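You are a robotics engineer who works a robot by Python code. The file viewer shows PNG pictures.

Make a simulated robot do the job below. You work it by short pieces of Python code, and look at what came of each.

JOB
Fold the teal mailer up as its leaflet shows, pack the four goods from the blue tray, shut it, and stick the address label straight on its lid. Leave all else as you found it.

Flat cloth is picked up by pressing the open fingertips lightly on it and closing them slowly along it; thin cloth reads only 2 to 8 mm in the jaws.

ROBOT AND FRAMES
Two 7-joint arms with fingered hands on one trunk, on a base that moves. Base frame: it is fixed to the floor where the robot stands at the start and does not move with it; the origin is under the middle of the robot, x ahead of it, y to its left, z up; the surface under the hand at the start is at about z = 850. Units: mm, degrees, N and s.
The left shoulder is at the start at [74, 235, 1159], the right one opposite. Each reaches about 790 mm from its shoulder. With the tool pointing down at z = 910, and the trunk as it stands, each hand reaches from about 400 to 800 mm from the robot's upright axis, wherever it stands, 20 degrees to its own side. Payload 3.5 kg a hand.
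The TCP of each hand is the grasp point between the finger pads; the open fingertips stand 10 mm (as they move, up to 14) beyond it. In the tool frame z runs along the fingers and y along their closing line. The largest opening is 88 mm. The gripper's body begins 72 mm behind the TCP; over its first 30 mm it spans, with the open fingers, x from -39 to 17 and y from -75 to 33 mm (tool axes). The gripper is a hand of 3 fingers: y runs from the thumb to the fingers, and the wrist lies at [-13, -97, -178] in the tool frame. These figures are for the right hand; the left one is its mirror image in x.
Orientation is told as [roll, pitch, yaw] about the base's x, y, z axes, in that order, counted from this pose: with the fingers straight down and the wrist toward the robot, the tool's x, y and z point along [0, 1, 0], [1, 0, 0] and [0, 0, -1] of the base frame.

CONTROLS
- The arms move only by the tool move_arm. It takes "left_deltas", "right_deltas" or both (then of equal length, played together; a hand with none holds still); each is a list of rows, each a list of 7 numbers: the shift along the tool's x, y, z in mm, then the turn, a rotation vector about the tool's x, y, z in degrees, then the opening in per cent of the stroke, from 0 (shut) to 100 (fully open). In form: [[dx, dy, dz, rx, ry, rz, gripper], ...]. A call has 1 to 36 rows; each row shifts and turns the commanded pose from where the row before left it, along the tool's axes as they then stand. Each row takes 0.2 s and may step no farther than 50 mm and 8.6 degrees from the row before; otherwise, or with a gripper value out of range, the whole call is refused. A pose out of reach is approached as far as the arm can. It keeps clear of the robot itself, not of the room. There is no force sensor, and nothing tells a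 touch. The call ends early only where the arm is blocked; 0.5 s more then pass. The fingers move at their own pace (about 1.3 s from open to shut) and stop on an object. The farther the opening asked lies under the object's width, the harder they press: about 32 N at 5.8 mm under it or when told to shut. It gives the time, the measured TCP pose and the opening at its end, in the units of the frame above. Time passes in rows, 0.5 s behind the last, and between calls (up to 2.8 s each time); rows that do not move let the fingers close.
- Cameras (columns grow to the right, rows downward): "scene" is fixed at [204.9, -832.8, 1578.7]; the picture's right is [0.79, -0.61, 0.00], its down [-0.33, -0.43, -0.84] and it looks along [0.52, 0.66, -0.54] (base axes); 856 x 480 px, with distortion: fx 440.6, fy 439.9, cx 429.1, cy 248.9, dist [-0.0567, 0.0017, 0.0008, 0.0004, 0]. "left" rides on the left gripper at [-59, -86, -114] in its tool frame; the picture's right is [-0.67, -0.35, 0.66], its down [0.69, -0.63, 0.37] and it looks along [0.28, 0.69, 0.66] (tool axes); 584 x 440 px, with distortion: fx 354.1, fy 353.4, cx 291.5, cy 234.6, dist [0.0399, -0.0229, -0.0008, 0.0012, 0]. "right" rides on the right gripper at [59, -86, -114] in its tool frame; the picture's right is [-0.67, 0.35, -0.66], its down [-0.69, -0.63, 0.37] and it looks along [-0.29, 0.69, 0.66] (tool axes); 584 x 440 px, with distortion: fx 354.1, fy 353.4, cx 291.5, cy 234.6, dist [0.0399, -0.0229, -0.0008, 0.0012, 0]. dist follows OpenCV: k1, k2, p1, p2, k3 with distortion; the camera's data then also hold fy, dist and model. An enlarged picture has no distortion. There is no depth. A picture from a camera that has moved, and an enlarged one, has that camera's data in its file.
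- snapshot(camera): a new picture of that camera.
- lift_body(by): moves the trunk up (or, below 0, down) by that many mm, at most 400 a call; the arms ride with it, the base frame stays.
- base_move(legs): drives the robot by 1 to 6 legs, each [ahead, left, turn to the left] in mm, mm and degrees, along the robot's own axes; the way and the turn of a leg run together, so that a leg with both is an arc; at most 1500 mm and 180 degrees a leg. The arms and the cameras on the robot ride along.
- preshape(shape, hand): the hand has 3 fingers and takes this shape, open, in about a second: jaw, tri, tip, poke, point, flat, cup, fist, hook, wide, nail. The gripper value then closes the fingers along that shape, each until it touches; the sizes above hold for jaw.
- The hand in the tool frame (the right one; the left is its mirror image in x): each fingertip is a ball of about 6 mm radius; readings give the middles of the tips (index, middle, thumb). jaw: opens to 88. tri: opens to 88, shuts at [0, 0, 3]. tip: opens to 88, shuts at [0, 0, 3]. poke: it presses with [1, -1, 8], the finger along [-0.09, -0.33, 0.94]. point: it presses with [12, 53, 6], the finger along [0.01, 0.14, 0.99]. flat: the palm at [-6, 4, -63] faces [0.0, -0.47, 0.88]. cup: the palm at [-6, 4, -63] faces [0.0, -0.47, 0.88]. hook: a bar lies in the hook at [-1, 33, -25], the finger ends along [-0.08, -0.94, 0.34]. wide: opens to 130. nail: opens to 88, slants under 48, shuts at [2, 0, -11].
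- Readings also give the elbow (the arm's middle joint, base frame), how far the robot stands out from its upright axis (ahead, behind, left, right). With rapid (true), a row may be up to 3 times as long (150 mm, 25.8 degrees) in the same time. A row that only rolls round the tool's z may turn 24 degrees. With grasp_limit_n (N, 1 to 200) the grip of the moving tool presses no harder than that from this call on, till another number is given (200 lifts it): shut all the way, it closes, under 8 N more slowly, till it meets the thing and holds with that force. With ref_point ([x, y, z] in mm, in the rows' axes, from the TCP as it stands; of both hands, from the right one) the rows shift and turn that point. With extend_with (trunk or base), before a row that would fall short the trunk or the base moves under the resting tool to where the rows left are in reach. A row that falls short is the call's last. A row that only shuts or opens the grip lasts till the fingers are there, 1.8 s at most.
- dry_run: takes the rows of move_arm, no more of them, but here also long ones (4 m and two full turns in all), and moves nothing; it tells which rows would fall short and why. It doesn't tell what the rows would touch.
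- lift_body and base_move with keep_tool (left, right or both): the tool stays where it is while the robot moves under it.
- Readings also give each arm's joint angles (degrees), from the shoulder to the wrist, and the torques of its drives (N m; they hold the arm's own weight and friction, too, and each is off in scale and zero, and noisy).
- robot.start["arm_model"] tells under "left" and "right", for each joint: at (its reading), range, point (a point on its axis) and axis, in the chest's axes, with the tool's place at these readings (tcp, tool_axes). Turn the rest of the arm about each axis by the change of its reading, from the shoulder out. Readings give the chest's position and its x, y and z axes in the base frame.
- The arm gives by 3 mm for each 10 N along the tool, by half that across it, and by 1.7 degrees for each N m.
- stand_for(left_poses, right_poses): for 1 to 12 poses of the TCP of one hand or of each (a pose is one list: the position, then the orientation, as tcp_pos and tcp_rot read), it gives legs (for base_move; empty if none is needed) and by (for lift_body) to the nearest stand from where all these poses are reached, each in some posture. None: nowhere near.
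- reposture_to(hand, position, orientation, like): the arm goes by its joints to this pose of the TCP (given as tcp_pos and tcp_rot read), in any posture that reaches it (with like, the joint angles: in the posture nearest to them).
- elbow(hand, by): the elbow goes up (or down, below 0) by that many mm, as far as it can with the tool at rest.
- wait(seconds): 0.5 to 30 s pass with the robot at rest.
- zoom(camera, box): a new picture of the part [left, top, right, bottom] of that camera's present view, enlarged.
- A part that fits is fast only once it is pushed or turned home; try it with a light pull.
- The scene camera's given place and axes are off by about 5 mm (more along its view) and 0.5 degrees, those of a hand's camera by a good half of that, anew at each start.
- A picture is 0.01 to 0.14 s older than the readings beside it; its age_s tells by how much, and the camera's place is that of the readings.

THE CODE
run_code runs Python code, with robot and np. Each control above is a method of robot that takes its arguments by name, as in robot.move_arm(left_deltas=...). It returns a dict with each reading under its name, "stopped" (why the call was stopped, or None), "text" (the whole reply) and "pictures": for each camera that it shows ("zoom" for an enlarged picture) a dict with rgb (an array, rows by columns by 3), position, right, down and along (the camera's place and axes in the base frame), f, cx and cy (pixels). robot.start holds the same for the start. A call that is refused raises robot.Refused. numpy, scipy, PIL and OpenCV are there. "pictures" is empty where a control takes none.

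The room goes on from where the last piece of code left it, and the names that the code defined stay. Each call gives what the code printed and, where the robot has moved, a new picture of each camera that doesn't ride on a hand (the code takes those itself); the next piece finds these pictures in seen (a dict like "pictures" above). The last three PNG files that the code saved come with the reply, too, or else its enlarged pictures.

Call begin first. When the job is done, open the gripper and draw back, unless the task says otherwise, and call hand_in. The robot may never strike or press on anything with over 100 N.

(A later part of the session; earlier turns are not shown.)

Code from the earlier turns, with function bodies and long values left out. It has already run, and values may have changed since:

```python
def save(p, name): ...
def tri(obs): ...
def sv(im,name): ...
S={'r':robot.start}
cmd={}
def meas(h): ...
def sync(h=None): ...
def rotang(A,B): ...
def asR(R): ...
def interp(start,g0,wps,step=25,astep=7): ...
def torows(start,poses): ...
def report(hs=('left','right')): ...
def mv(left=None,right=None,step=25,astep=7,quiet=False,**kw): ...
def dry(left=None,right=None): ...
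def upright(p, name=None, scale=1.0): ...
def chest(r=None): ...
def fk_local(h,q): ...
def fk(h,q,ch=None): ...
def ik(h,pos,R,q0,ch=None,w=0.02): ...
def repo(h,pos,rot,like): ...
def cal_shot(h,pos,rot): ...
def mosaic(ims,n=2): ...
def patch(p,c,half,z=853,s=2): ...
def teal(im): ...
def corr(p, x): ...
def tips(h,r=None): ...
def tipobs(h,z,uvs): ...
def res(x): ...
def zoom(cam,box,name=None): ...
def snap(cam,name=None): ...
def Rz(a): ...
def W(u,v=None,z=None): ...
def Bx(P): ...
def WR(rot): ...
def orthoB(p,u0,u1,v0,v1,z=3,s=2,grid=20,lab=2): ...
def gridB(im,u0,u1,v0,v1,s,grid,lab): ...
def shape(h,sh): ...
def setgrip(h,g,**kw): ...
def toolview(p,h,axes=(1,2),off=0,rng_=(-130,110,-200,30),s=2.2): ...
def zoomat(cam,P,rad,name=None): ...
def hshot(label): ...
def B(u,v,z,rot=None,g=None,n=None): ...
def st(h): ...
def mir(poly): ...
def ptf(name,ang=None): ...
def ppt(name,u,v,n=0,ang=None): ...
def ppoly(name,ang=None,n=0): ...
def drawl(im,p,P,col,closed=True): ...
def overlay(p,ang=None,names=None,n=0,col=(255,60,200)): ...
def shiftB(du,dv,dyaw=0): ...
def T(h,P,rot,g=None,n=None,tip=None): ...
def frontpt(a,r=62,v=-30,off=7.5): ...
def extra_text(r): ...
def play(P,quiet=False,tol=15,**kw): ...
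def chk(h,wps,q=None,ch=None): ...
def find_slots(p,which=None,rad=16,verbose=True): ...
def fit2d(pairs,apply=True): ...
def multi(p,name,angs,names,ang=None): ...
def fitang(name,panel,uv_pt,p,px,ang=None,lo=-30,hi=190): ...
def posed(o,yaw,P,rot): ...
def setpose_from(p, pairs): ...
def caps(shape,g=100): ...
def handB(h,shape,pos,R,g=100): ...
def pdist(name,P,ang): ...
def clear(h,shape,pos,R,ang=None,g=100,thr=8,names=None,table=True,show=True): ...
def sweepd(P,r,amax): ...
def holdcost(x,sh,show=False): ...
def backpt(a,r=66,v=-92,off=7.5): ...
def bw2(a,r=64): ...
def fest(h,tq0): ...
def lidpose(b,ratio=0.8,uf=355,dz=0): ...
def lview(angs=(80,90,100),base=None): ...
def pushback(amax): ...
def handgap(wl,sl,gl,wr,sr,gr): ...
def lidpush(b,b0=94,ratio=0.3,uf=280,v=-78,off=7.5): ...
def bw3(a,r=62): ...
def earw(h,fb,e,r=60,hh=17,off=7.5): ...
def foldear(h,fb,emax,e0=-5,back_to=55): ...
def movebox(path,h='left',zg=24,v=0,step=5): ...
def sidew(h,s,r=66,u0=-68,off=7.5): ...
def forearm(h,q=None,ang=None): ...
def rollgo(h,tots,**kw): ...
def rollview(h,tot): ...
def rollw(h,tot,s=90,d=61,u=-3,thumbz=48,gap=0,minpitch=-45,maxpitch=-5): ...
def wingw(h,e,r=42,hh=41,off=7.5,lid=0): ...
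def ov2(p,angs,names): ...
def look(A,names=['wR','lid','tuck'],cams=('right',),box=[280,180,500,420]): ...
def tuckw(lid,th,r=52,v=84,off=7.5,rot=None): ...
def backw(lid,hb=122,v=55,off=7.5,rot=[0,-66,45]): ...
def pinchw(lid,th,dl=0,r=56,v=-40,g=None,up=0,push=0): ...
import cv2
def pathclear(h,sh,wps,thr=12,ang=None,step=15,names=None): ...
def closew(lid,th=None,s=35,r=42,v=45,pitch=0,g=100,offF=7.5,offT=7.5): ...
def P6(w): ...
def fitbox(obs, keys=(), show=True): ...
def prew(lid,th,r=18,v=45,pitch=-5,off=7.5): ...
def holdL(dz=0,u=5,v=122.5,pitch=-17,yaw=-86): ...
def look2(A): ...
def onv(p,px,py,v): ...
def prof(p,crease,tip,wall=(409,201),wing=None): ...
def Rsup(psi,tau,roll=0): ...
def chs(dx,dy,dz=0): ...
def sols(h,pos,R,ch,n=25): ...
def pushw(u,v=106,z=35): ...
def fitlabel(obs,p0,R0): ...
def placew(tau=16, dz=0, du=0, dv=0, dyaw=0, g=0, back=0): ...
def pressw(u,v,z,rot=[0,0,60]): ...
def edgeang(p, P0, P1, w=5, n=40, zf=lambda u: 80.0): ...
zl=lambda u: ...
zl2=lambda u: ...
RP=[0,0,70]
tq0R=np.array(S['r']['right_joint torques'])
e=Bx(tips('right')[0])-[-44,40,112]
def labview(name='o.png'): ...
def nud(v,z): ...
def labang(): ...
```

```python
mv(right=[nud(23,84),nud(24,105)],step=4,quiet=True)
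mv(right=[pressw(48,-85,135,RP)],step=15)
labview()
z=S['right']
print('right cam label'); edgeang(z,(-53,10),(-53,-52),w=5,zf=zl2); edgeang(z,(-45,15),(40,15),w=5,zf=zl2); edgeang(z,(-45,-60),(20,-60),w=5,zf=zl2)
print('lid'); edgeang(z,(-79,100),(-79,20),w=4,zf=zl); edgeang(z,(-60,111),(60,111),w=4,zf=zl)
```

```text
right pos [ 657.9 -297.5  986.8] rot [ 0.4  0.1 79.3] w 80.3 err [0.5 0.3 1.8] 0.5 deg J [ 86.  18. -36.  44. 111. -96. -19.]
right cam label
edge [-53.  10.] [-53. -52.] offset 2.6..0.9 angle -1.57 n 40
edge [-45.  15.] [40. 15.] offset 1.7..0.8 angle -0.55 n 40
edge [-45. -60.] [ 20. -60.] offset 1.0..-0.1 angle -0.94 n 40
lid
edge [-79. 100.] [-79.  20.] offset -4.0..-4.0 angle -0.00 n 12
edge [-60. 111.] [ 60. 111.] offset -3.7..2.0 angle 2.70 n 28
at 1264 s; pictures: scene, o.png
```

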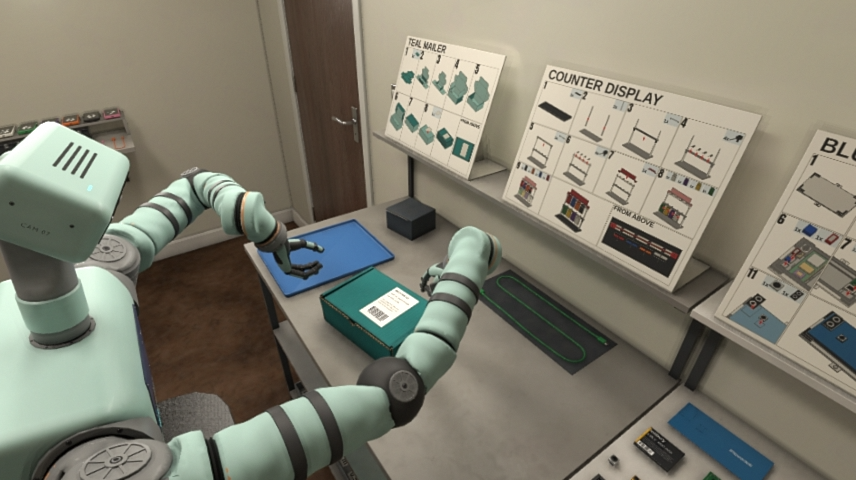

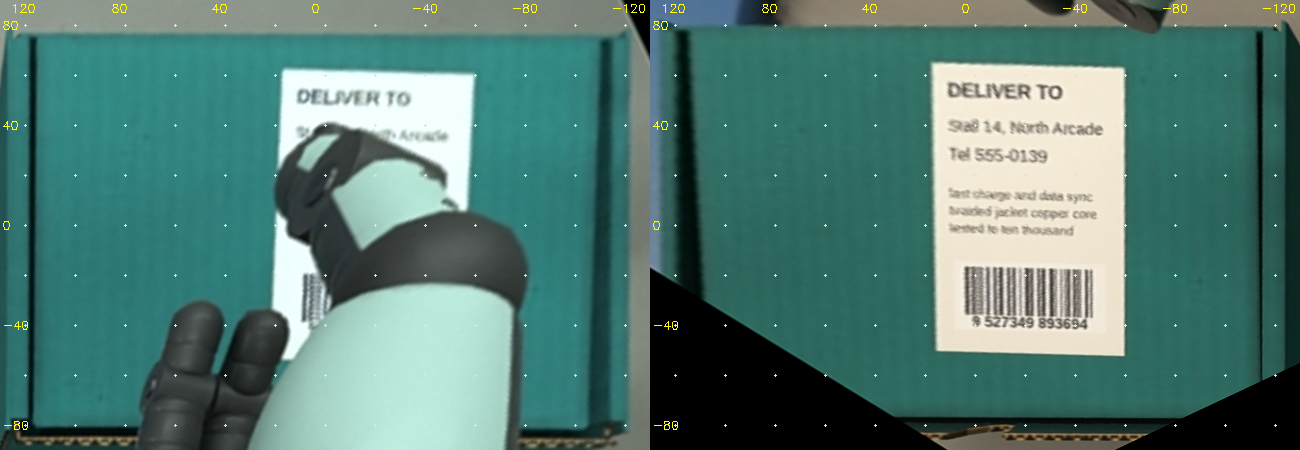

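```python
def fp(u,v,z): return pressw(u-e[0],v-e[1],z-e[2],RP)
mv(right=[fp(74,-22,108)],step=15,quiet=True); st('right')
mv(right=[fp(74,-22,90),fp(74,-22,84.3)],step=3,quiet=True); st('right')
mv(right=[fp(62.5,-22,84.1)],step=1,quiet=True); st('right')
mv(right=[fp(66,-22,87),fp(66,-22,105)],step=4,quiet=True)
mv(right=[pressw(48,-85,135,RP)],step=15,quiet=True)
def labang():
    z=zoom('left',[300,300,420,420])
    c=edgeang(z,(58,10),(58,-52),w=7,zf=zl2); c2=edgeang(z,(78,15),(78,-50),w=4,zf=zl)
    a=np.degrees(np.arctan(c[0])-np.arctan(c2[0])); print('label angle %.2f'%a); return a
labang(); labview()
```

```text
NOTE [('right hand out of reach, approached as far as the arm can', 'row 4 (row 4: the arm is stretched; short by 4.0 mm and 0.0 degrees)')]
STOPPED/SHORT None
right pos [ 671.9 -246.1  964.5] rot [-0.1  0.2 79.2] w 80.3 err [ -1.4 -15.6   7.1] 0.3 deg J [100.   2. -33.   7. 108. -88. -40.]
Traceback (most recent call last):
  File "code223", line 2, in <module>
    mv(right=[fp(74,-22,108)],step=15,quiet=True); st('right')
    ~~^^^^^^^^^^^^^^^^^^^^^^^^^^^^^^^^^^^^^^^^^^^
  File "code4", line 53, in mv
    return play(P,quiet,**kw)
  File "code27", line 18, in play
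    raise RuntimeError('move fell short')
RuntimeError: move fell short
at 1265 s; pictures: scene
```

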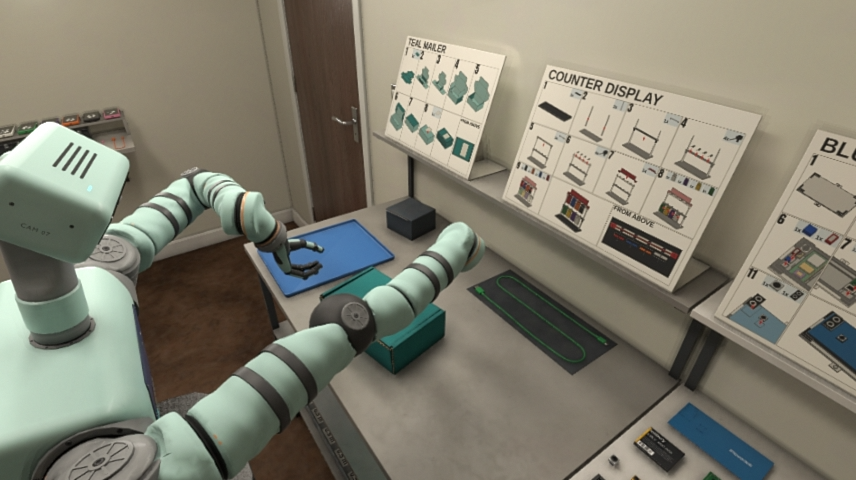

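```python
RP=[0,0,48]
mv(right=[pressw(66,-30,118,RP),pressw(74,-22,108,RP)],step=10,quiet=True); st('right')
e=Bx(tips('right')[0])-[74,-22,108]; print(e, S['r']['right_joint angles'])
mv(right=[fp(74,-22,90),fp(74,-22,84.3)],step=3,quiet=True); st('right')
mv(right=[fp(62.5,-22,84.1)],step=1,quiet=True); st('right')
mv(right=[fp(66,-22,87),fp(66,-22,105)],step=4,quiet=True)
mv(right=[pressw(48,-85,135,[0,0,65])],step=15,quiet=True)
def labang():
    z=zoom('left',[300,300,420,420])
    c=edgeang(z,(58,10),(58,-52),w=7,zf=zl2); c2=edgeang(z,(78,15),(78,-50),w=4,zf=zl)
    a=np.degrees(np.arctan(c[0])-np.arctan(c2[0])); print('label angle %.2f'%a); return a
labang(); labview()
```

```text
right tcpB [ 45.2 -71.8 108.6] cmd [ 47.1 -69.1 108. ] tipsB [[71.2, -25.7, 108.0], [47.0, -81.6, 156.5], [53.1, -42.9, 130.8]] w 80.3 tq [15.58, 1.36, 5.37, 3.15, 0.16, 0.45, 0.08]
[-2.8 -3.7 -0. ] [83.3, 15.2, -44.9, 56.8, 90.8, -79.4, 10.7]
right tcpB [ 47.8 -66.1  85.3] cmd [ 49.9 -65.4  84.3] tipsB [[73.8, -19.9, 84.8], [49.6, -75.9, 133.2], [55.8, -37.2, 107.6]] w 80.3 tq [15.29, 1.76, 4.4, 3.53, 0.16, 0.3, 0.06]
right tcpB [ 36.9 -67.3  84.4] cmd [ 38.4 -65.4  84.1] tipsB [[62.9, -21.2, 83.9], [38.6, -77.1, 132.3], [44.8, -38.5, 106.7]] w 0.0 tq [14.4, 0.94, 4.39, 3.49, 0.19, 0.17, 0.06]
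edge [58. 10.] [ 58. -52.] offset 1.8..0.2 angle -1.52 n 13
edge [78. 15.] [ 78. -50.] offset -1.6..-1.8 angle -0.20 n 40
label angle -1.33
at 1275 s; pictures: scene, o.png
```

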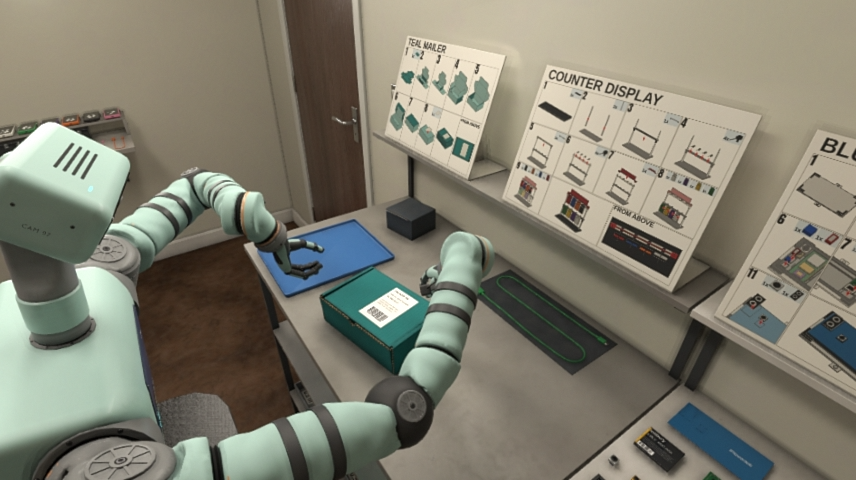

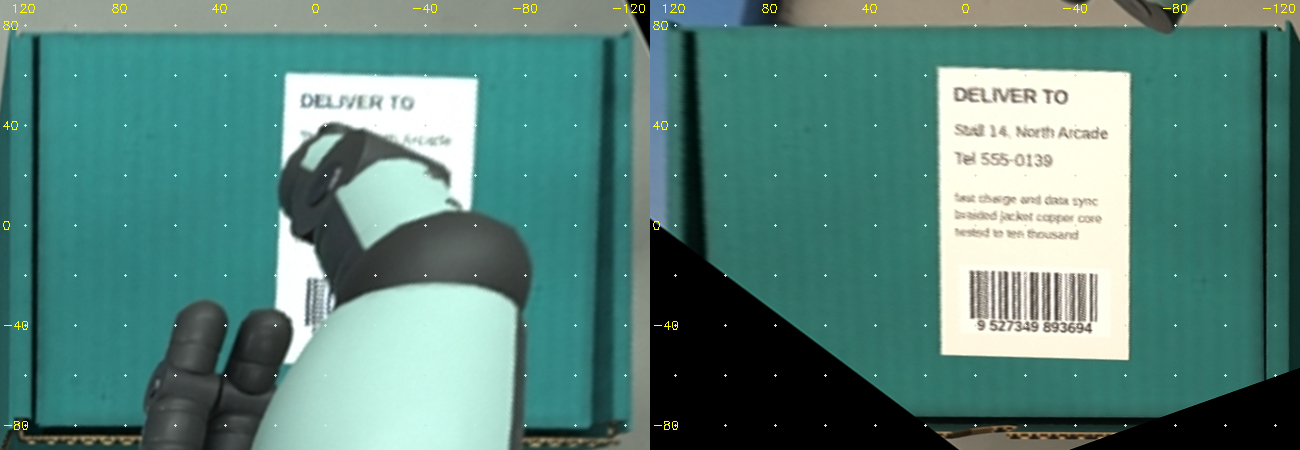

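```python
RP=[0,0,60]
mv(right=[pressw(50,-76,106,RP)],step=10,quiet=True); st('right')
e=Bx(tips('right')[0])-[50,-76,106]; print(e)
mv(right=[fp(50,-76,90),fp(50,-76,83.3)],step=3,quiet=True); st('right')
def labang():
    z=zoom('left',[300,300,420,420])
    c=edgeang(z,(60,12),(60,-40),w=4,zf=zl2); c2=edgeang(z,(77,15),(77,-40),w=4,zf=zl)
    a=np.degrees(np.arctan(c[0])-np.arctan(c2[0])); print('label angle %.2f'%a); return a
v=-66
for i in range(6):
    mv(right=[fp(50,v,83.3)],step=1.2,quiet=True); print(v,Bx(tips('right')[0]).round(1)); a=labang()
    if a>-0.35: break
    v+=1.5
labview()
```

```text
right tcpB [  31.9 -128.4  106.6] cmd [  33.5 -127.6  106. ] tipsB [[48.0, -78.0, 106.8], [35.7, -137.9, 154.5], [33.6, -98.6, 129.0]] w 80.3 tq [16.61, 2.07, 4.32, 3.44, 0.35, 0.23, 0.07]
[-2.  -2.   0.8]
right tcpB [  32.5 -127.9   84.2] cmd [  35.4 -125.6   82.5] tipsB [[50.0, -77.7, 84.2], [36.2, -137.4, 132.1], [34.1, -98.1, 106.6]] w 80.3 tq [15.92, 1.62, 4.32, 3.28, 0.15, 0.18, 0.03]
-66 [ 49.9 -62.9  86.2]
edge [60. 12.] [ 60. -40.] offset -1.4..-1.8 angle -0.46 n 40
edge [77. 15.] [ 77. -40.] offset -0.5..-0.7 angle -0.19 n 40
label angle -0.27
at 1281 s; pictures: scene, o.png
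```

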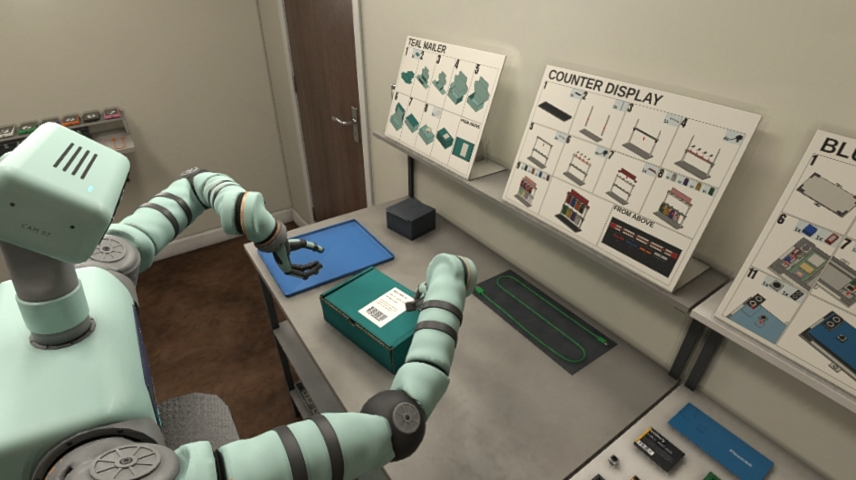

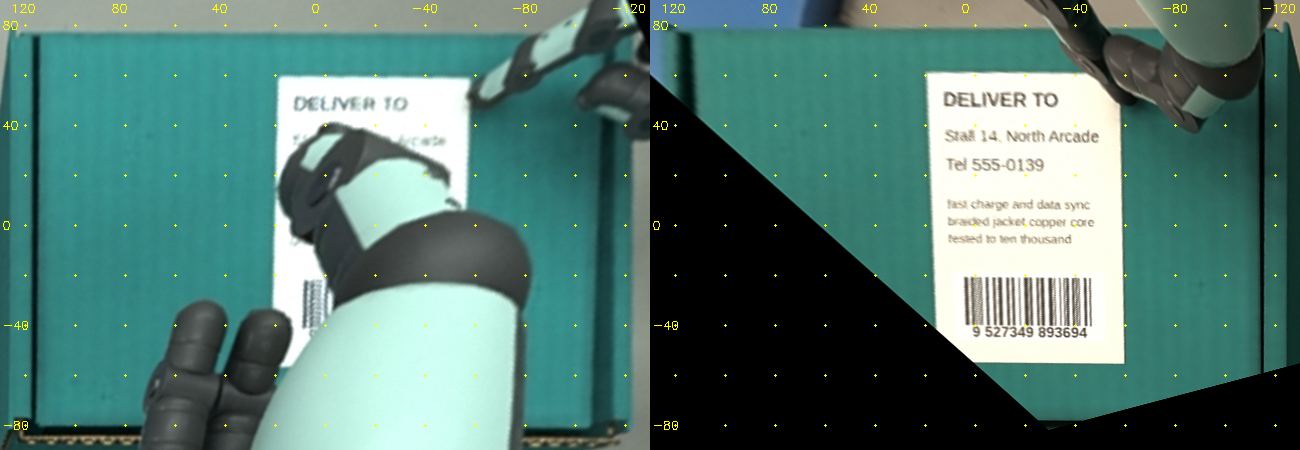

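```python
mv(right=[fp(50,-70,86),fp(50,-72,110)],step=4,quiet=True)
mv(right=[pressw(20,-50,150,RP)],step=15,quiet=True)
shape('right','poke'); r=robot.wait(seconds=0.5); S['r']=r; print(r['right_fingertips'])
tp=np.array(r['right_fingertips'][0]); RK=[0,-12,45]
def pk(u,v,z): return T('right',[u,v,z],RK,100,tip=tp)
w=pk(2,-20,84); clear('right','poke',w[0],w[1],thr=25); print([handgap(cmd['left'],'jaw',24,pk(u,v,105),'poke',100)[0] for u,v in ((2,-20),(-45,8),(48,8))])
mv(right=[pk(2,-20,100)],step=12,quiet=True); st('right'); tq0R=np.array(S['r']['right_joint torques'])
mv(right=[pk(2,-20,88),pk(2,-20,78)],step=2,quiet=True); st('right'); print(fest('right',tq0R).round(1))
r=robot.wait(seconds=1.0); S['r']=r; st('right'); print(fest('right',tq0R).round(1))
labang(); labview()
```

```text
[[2.5, 1.1, 3.8], [-7.8, -2.9, -39.7], [4.6, -2.8, -35.4]]
    idx3-lid -0 | idx2-lid 10 | th2-lid 21 | th3-lid 21 | mid2-lid 23 | mid3-lid 23
[114, 72, 85]
right tcpB [ -1.  -23.7 103.3] cmd [  2.4 -23.1 103.5] tipsB [[-3.1, -21.3, 100.1], [-3.5, -37.2, 141.5], [-12.1, -27.0, 135.2]] w 0.2 tq [14.36, 0.84, 5.64, 4.03, 0.1, 0.49, 0.09]
right tcpB [  1.6 -22.1  86.3] cmd [  2.4 -23.1  81.5] tipsB [[0.3, -19.7, 83.7], [-1.1, -35.6, 124.5], [-9.7, -25.4, 118.1]] w 0.2 tq [8.3, -1.04, 1.14, 1.62, 0.42, -0.73, 0.02]
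[-0.6 -4.3 13.4]
right tcpB [  1.6 -22.1  86.3] cmd [  2.4 -23.1  81.5] tipsB [[0.3, -19.7, 83.7], [-1.1, -35.6, 124.5], [-9.7, -25.4, 118.1]] w 0.2 tq [9.11, -0.38, 1.15, 2.24, 0.52, -0.65, 0.01]
[ 1.7 -2.  11.1]
edge [60. 12.] [ 60. -40.] offset -1.4..-1.5 angle -0.20 n 35
edge [77. 15.] [ 77. -40.] offset -0.5..-0.5 angle -0.01 n 40
label angle -0.20
at 1292 s; pictures: scene, o.png
```

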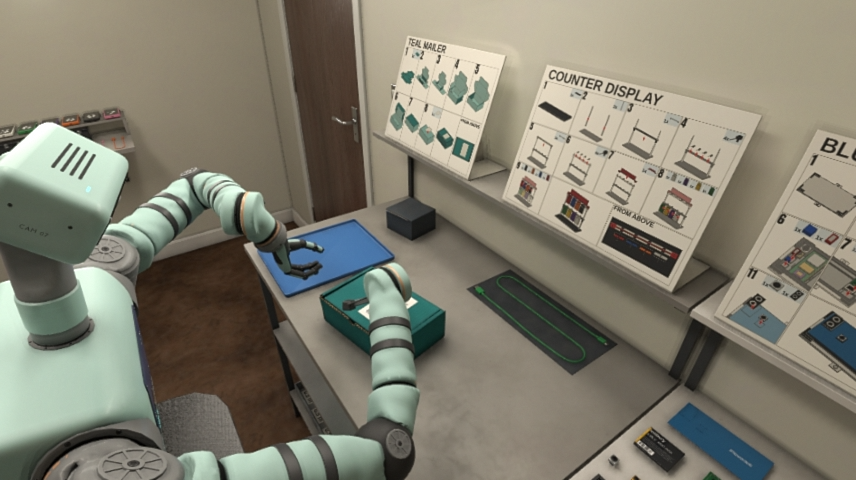

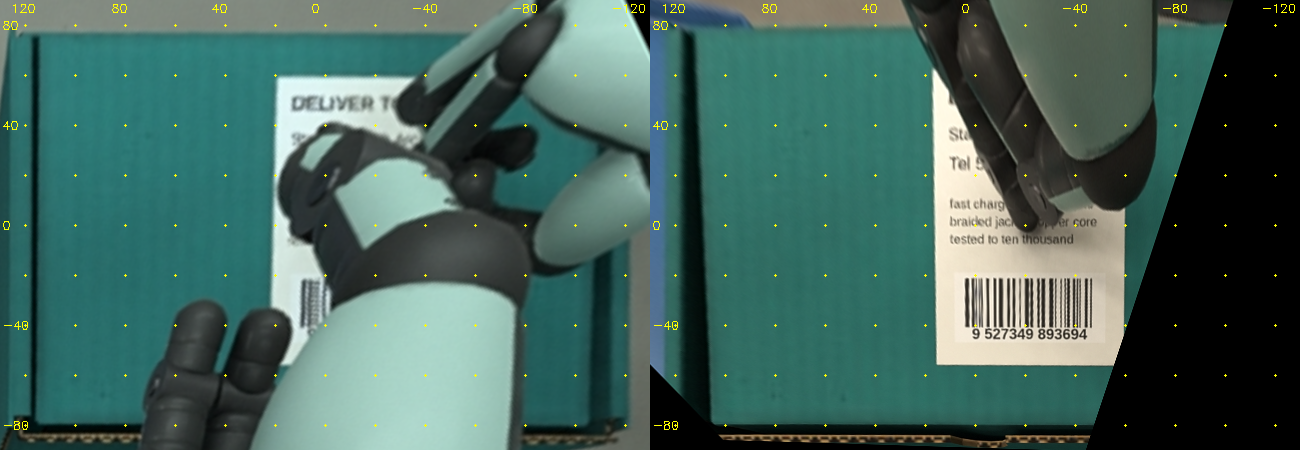

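```python
last=(2,-20)
for u,v in [(47,-46),(47,-20),(47,6),(2,6),(-43,6),(-43,-20),(-43,-46),(2,-46)]:
    zc=84+0.025*u
    mv(right=[pk(*last,zc+14),pk(u,v,zc+14)],step=12,quiet=True); tq0R=np.array(S['r']['right_joint torques'])
    mv(right=[pk(u,v,zc+3),pk(u,v,zc-6),pk(u,v,zc-6)[:3]+(4,)],step=3,quiet=True)
    print((u,v),Bx(tips('right')[0]).round(1),fest('right',tq0R).round(1)); last=(u,v)
mv(right=[pk(*last,100),pk(30,-90,140)],step=10,quiet=True)
labang(); labview()
```

```text
(47, -46) [ 44.1 -46.8  86.8] [ 0.  -1.7  9.6]
(47, -20) [ 44.8 -19.8  84.4] [-1.9 -3.4 10.9]
(47, 6) [42.7  4.1 86.7] [ 1.1 -3.1 11.6]
(2, 6) [-1.7  3.9 86.1] [ 0.3 -1.3 11.9]
(-43, 6) [-47.    4.2  82.6] [ 0.3 -2.9  8.8]
(-43, -20) [-46.4 -20.5  83.3] [ 0.3 -0.9  9.1]
(-43, -46) [-47.1 -47.   82.3] [-1.2  0.7  7.9]
(2, -46) [ -1.5 -47.1  84.3] [-0.5  0.4  9.4]
edge [60. 12.] [ 60. -40.] offset -1.4..-1.7 angle -0.36 n 40
edge [77. 15.] [ 77. -40.] offset -0.5..-0.5 angle -0.05 n 40
label angle -0.31
at 1325 s; pictures: scene, o.png
```

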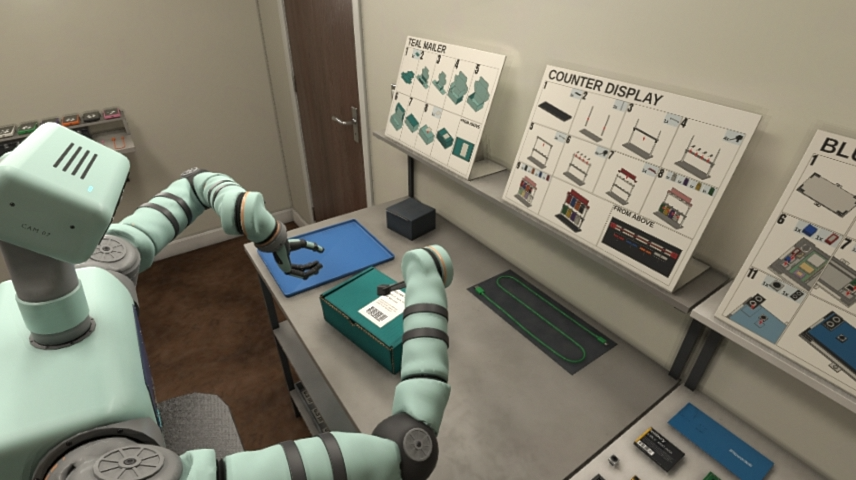

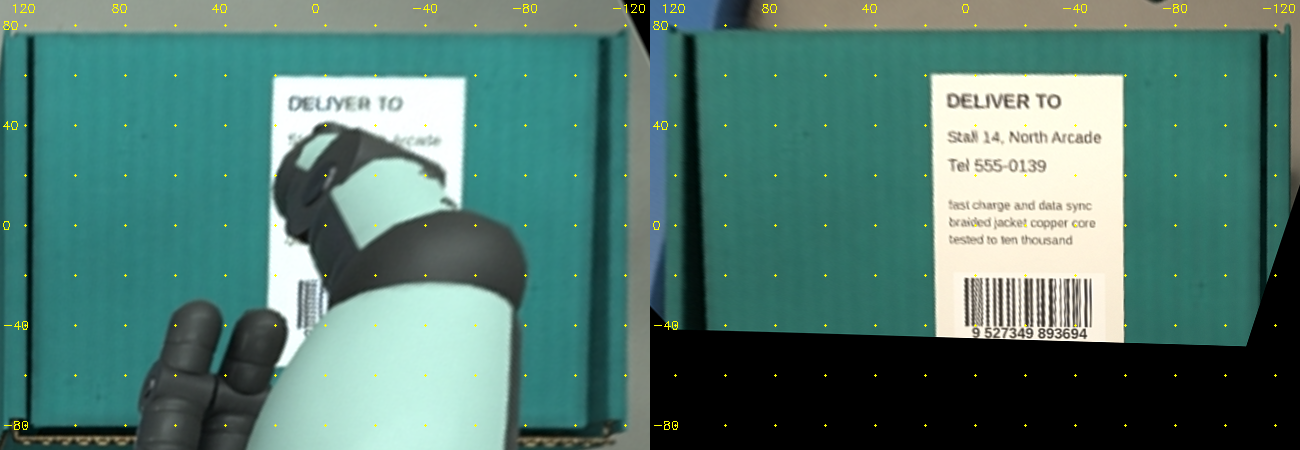

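```python
def labpos():
    z=zoom('left',[300,300,420,420]); 
    import io,contextlib
    with contextlib.redirect_stdout(io.StringIO()):
        c=edgeang(z,(60,12),(60,-30),w=4,zf=zl2); c2=edgeang(z,(77,15),(77,-40),w=4,zf=zl); c3=edgeang(z,(45,21),(57,21),w=4,n=12,zf=zl2)
        z=snap('left'); c4=edgeang(z,(-40,117),(60,117),w=2.5,zf=zl)
    print('angle %.2f  back margin %.1f  label left %.1f  lid left %.1f'%(np.degrees(np.arctan(c[0])-np.arctan(c2[0])),17+c2[1]-c[1],21+np.polyval(c3,6),117+np.polyval(c4,90)))
labpos()
mv(right=[pk(52,-76,100)],step=10,quiet=True); e=Bx(tips('right')[0])-[52,-76,100]; print(e)
mv(right=[pk(52-e[0],-76-e[1],88),pk(52-e[0],-76-e[1],83)],step=3,quiet=True); print(Bx(tips('right')[0])); labpos()
mv(right=[pk(52-e[0],-58-e[1],83)],step=1.2,quiet=True); print(Bx(tips('right')[0])); labpos()
mv(right=[pk(52-e[0],-62-e[1],90),pk(52,-66,110),pk(30,-90,140)],step=6,quiet=True); labpos(); labview()
```

```text
angle -0.30  back margin 17.9  label left 21.3  lid left 116.8
[-4.1 -2.   3.8]
[ 53.5 -74.6  86. ]
angle -0.34  back margin 17.9  label left 21.3  lid left 116.8
[ 54.5 -57.8  86.6]
angle -0.23  back margin 17.9  label left 21.9  lid left 118.8
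angle -0.31  back margin 17.9  label left 21.1  lid left 118.7
at 1335 s; pictures: scene, o.png
```

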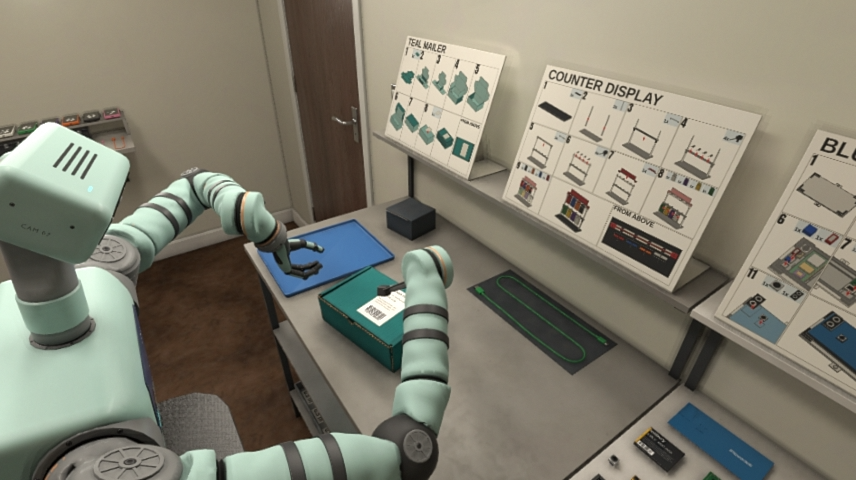

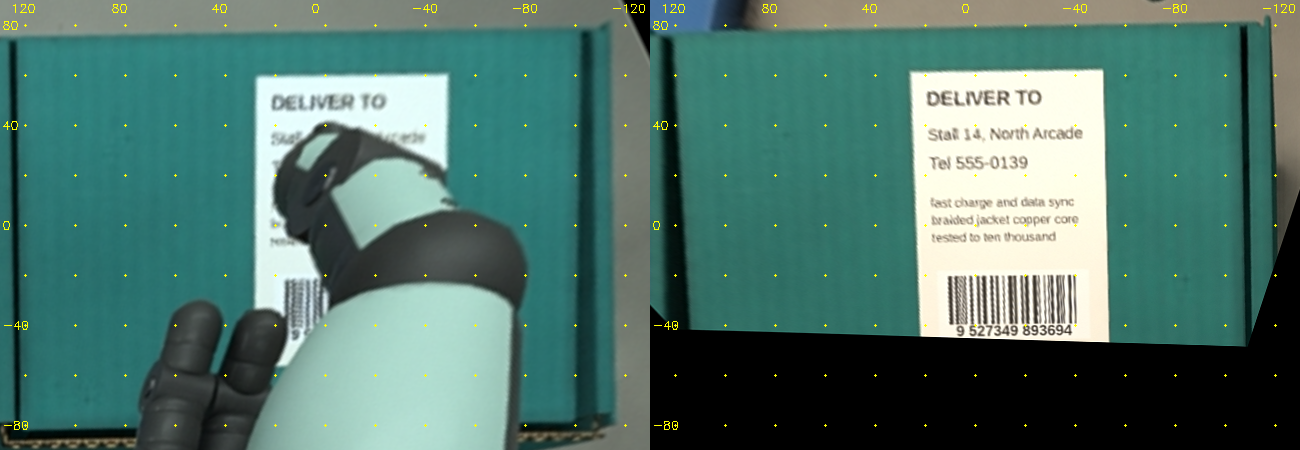

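```python
z=S['right']
cb=edgeang(z,(78,100),(78,-95),w=4,zf=zl); cr=edgeang(z,(-35,-107),(70,-107),w=3,zf=zl)
shiftB(0,6.3,np.degrees(np.arctan(cb[0])))
mv(right=[pk(30,-90,150)],quiet=True); shape('right','point')
RP=[0,0,60]
mv(right=[pressw(50,-74,106,RP)],step=10,quiet=True)
e=Bx(tips('right')[0])-[50,-74,106]; print(e)
def labpos():
    z=zoom('left',[300,300,420,420]); 
    import io,contextlib
    with contextlib.redirect_stdout(io.StringIO()):
        c=edgeang(z,(60,12),(60,-30),w=4,zf=zl2); c2=edgeang(z,(77,15),(77,-40),w=4,zf=zl); c3=edgeang(z,(45,22),(57,22),w=6,n=12,zf=zl2)
        z=snap('left'); c4=edgeang(z,(-40,118),(60,118),w=6,zf=zl)
    a=22+np.polyval(c3,6); b=118+np.polyval(c4,90)
    print('tip',Bx(tips('right')[0]).round(1),'angle %.2f  back margin %.1f  label left %.1f  lid left %.1f  diff %.1f'%(np.degrees(np.arctan(c[0])-np.arctan(c2[0])),17+c2[1]-c[1],a,b,b-a))
mv(right=[fp(50,-74,90),fp(50,-74,83.5)],step=3,quiet=True); labpos()
for v in (-68,-65,-62,-59):
    mv(right=[fp(50,v,83.5)],step=1.2,quiet=True); labpos()
labview()
```

```text
edge [ 78. 100.] [ 78. -95.] offset -1.6..1.8 angle 1.01 n 40
edge [ -35. -107.] [  70. -107.] offset -0.2..-2.6 angle -1.30 n 34
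[-3.7 -6.  -1. ]
tip [ 49.9 -71.   84.4] angle -0.23  back margin 17.9  label left 20.8  lid left 116.2  diff 95.4
tip [ 51.6 -63.6  85.4] angle -0.29  back margin 17.9  label left 20.8  lid left 116.2  diff 95.4
tip [ 49.6 -59.   86.9] angle -0.26  back margin 17.9  label left 20.9  lid left 116.4  diff 95.5
tip [ 52.2 -58.3  85.7] angle -0.28  back margin 17.9  label left 20.9  lid left 116.5  diff 95.6
tip [ 52.6 -53.8  85.7] angle -0.24  back margin 18.0  label left 20.9  lid left 116.3  diff 95.3
at 1346 s; pictures: scene, o.png
```

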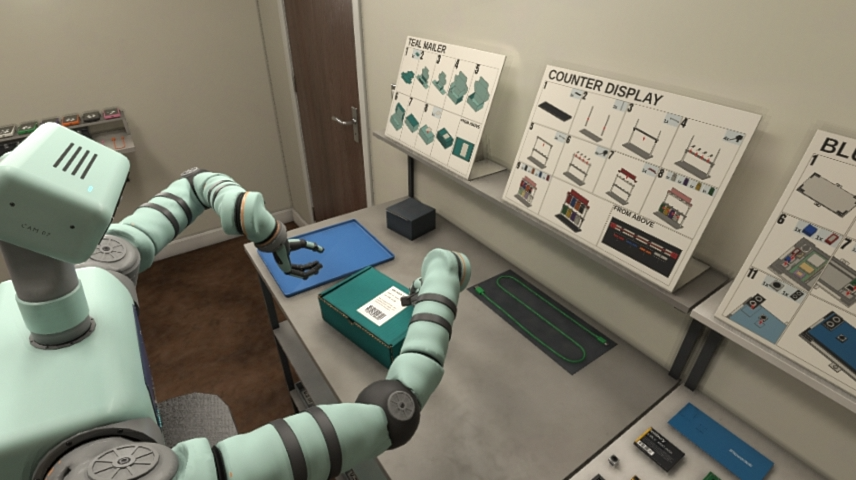

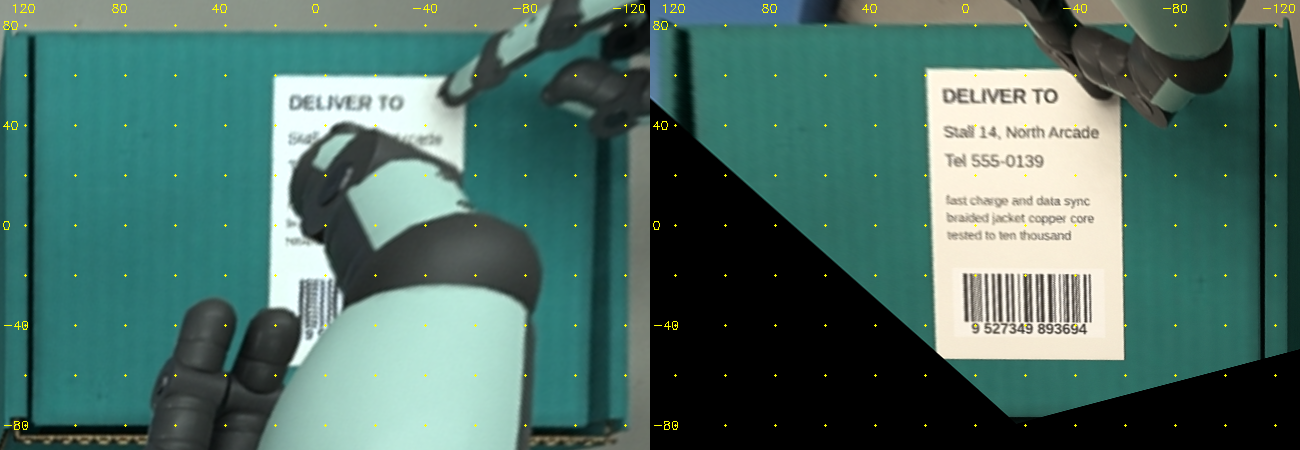

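```python
mv(right=[fp(50,-59,110)],step=4,quiet=True)
mv(right=[pressw(20,-130,190,[0,-5,55]),(np.array([470,-560,1100.]),[0,-10,35],100)],quiet=True)
shape('right','jaw')
mv(left=[(np.array([570,20,1130.]),Rsup(-10,10),100)],quiet=True)
S['sb']=zoom('scene',[305,250,460,385],'z0.png')
S['right']=snap('right','r0.png')
a=robot.start['pictures']['scene']['rgb']; b=snap('scene')['rgb']
sv(np.vstack([cv2.resize(x[180:400,230:640],None,fx=2,fy=2,interpolation=cv2.INTER_CUBIC) for x in (a,b)]),'cmp.png')
```

```text
at 1355 s; pictures: scene, z0.png, r0.png, cmp.png
```

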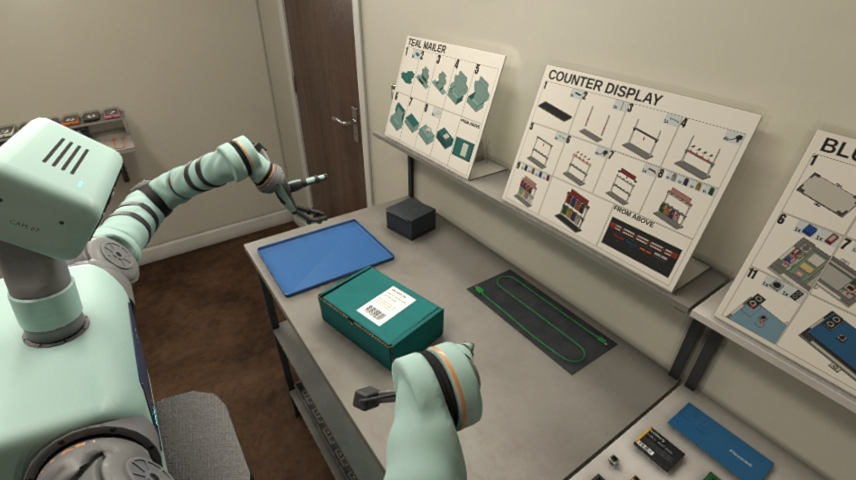

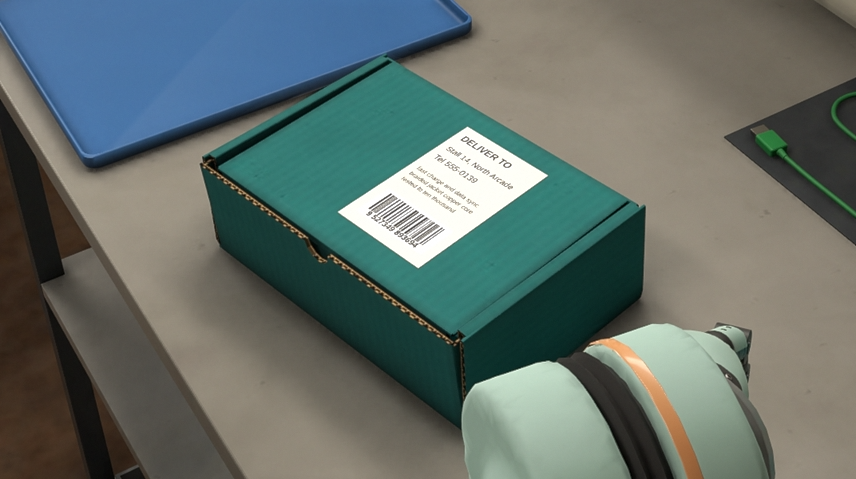

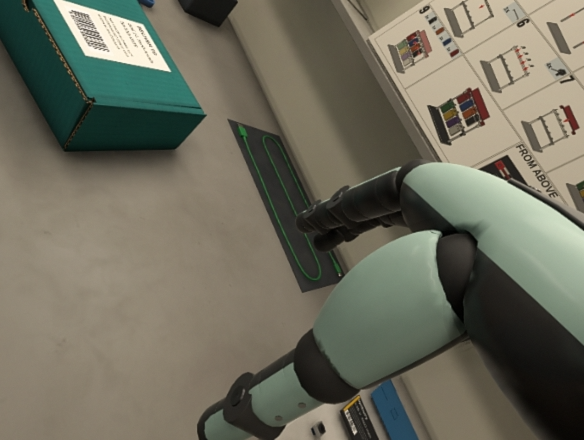

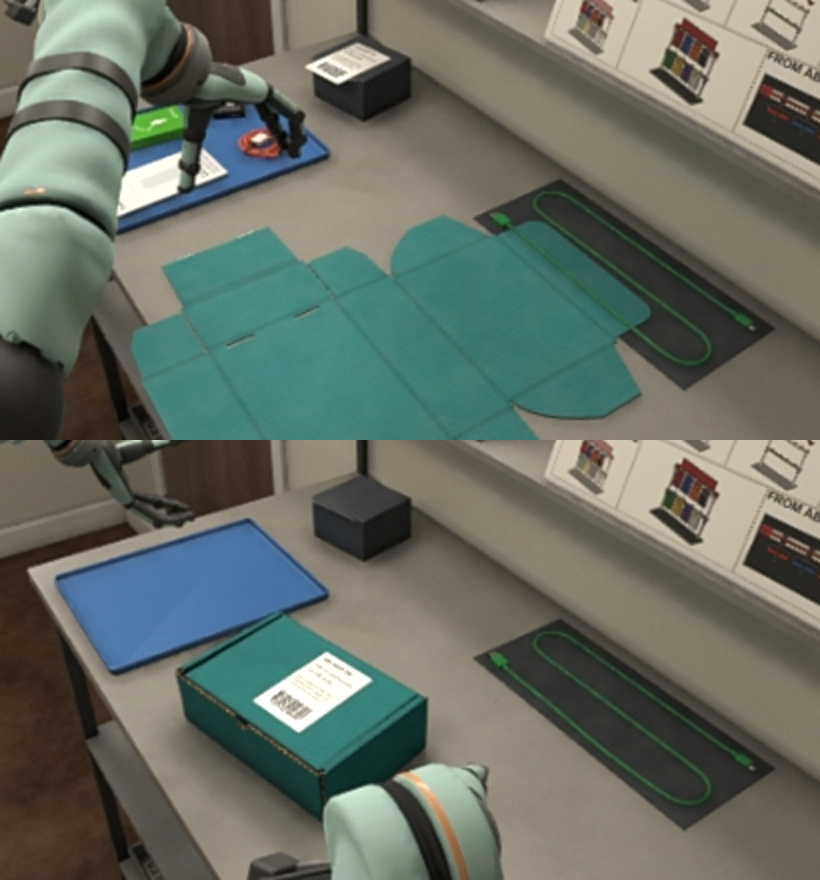

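```python
mv(left=[(np.array([560,130,1150.]),Rsup(-5,5),100)],right=[(np.array([380,-680,1100.]),[0,-10,25],100)],quiet=True)
z1=zoom('scene',[305,255,460,380])
r=robot.wait(seconds=10); S['r']=r
z2=zoom('scene',[305,255,460,380],'z0.png')
d=np.abs(cv2.GaussianBlur(z1['rgb'].astype(np.float32),(0,0),2)-cv2.GaussianBlur(z2['rgb'].astype(np.float32),(0,0),2)); print('max change',d.max().round(1))
z3=zoom('scene',[365,320,425,380],'z1.png')
print(r['left_width'],r['right_width'],r['left_tcp_pos'],r['right_tcp_pos'])
```

```text
max change 1.3
82.6 82.9 [560.2, 129.9, 1153.0] [374.8, -679.9, 1099.3]
at 1367 s; pictures: scene, z0.png, z1.png
```

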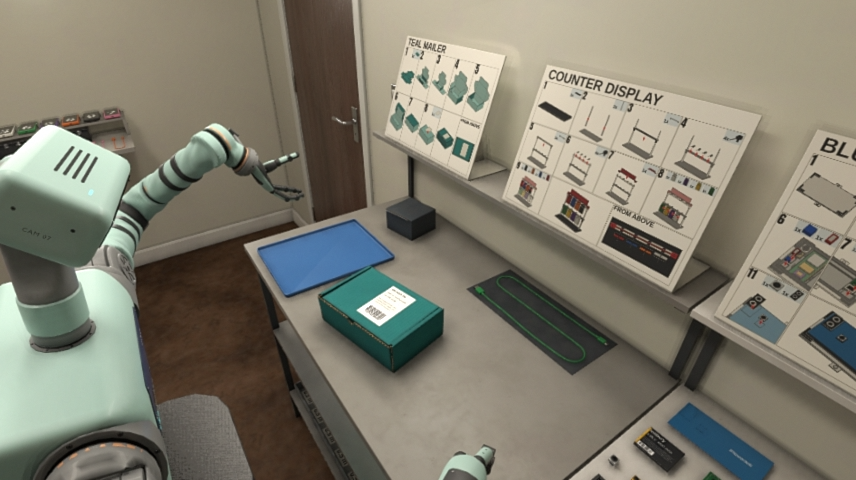

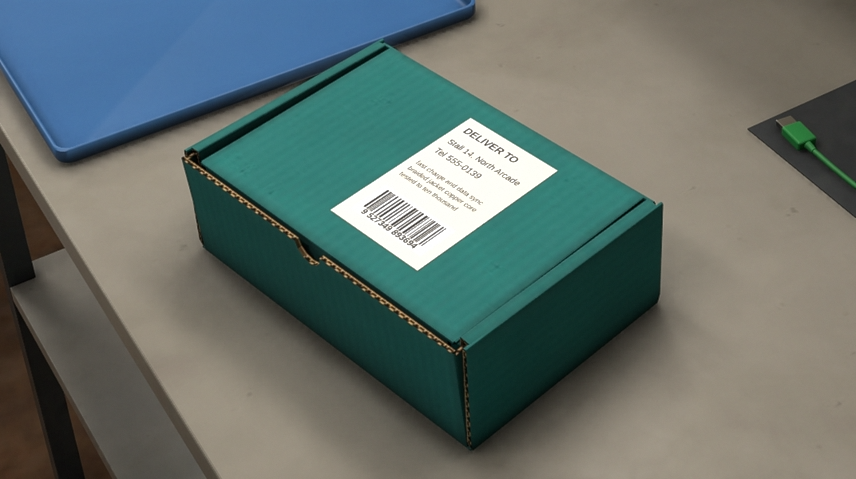

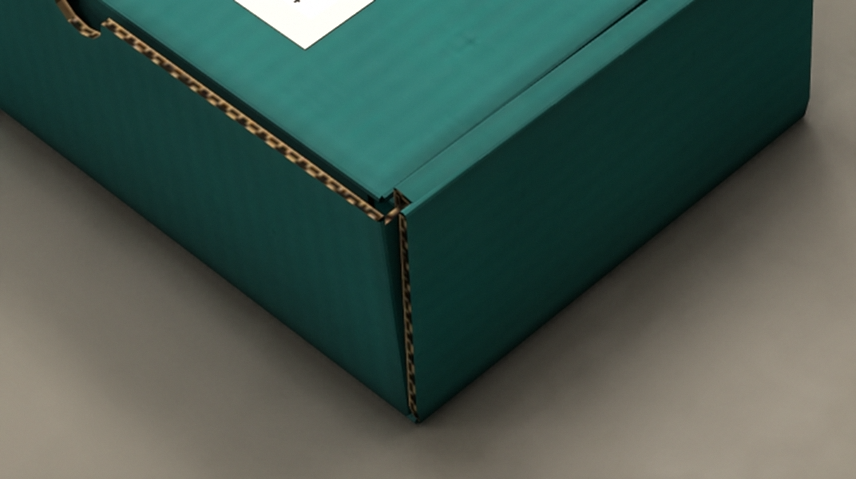

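Request:
hand_in()

```text
Handed in.
```

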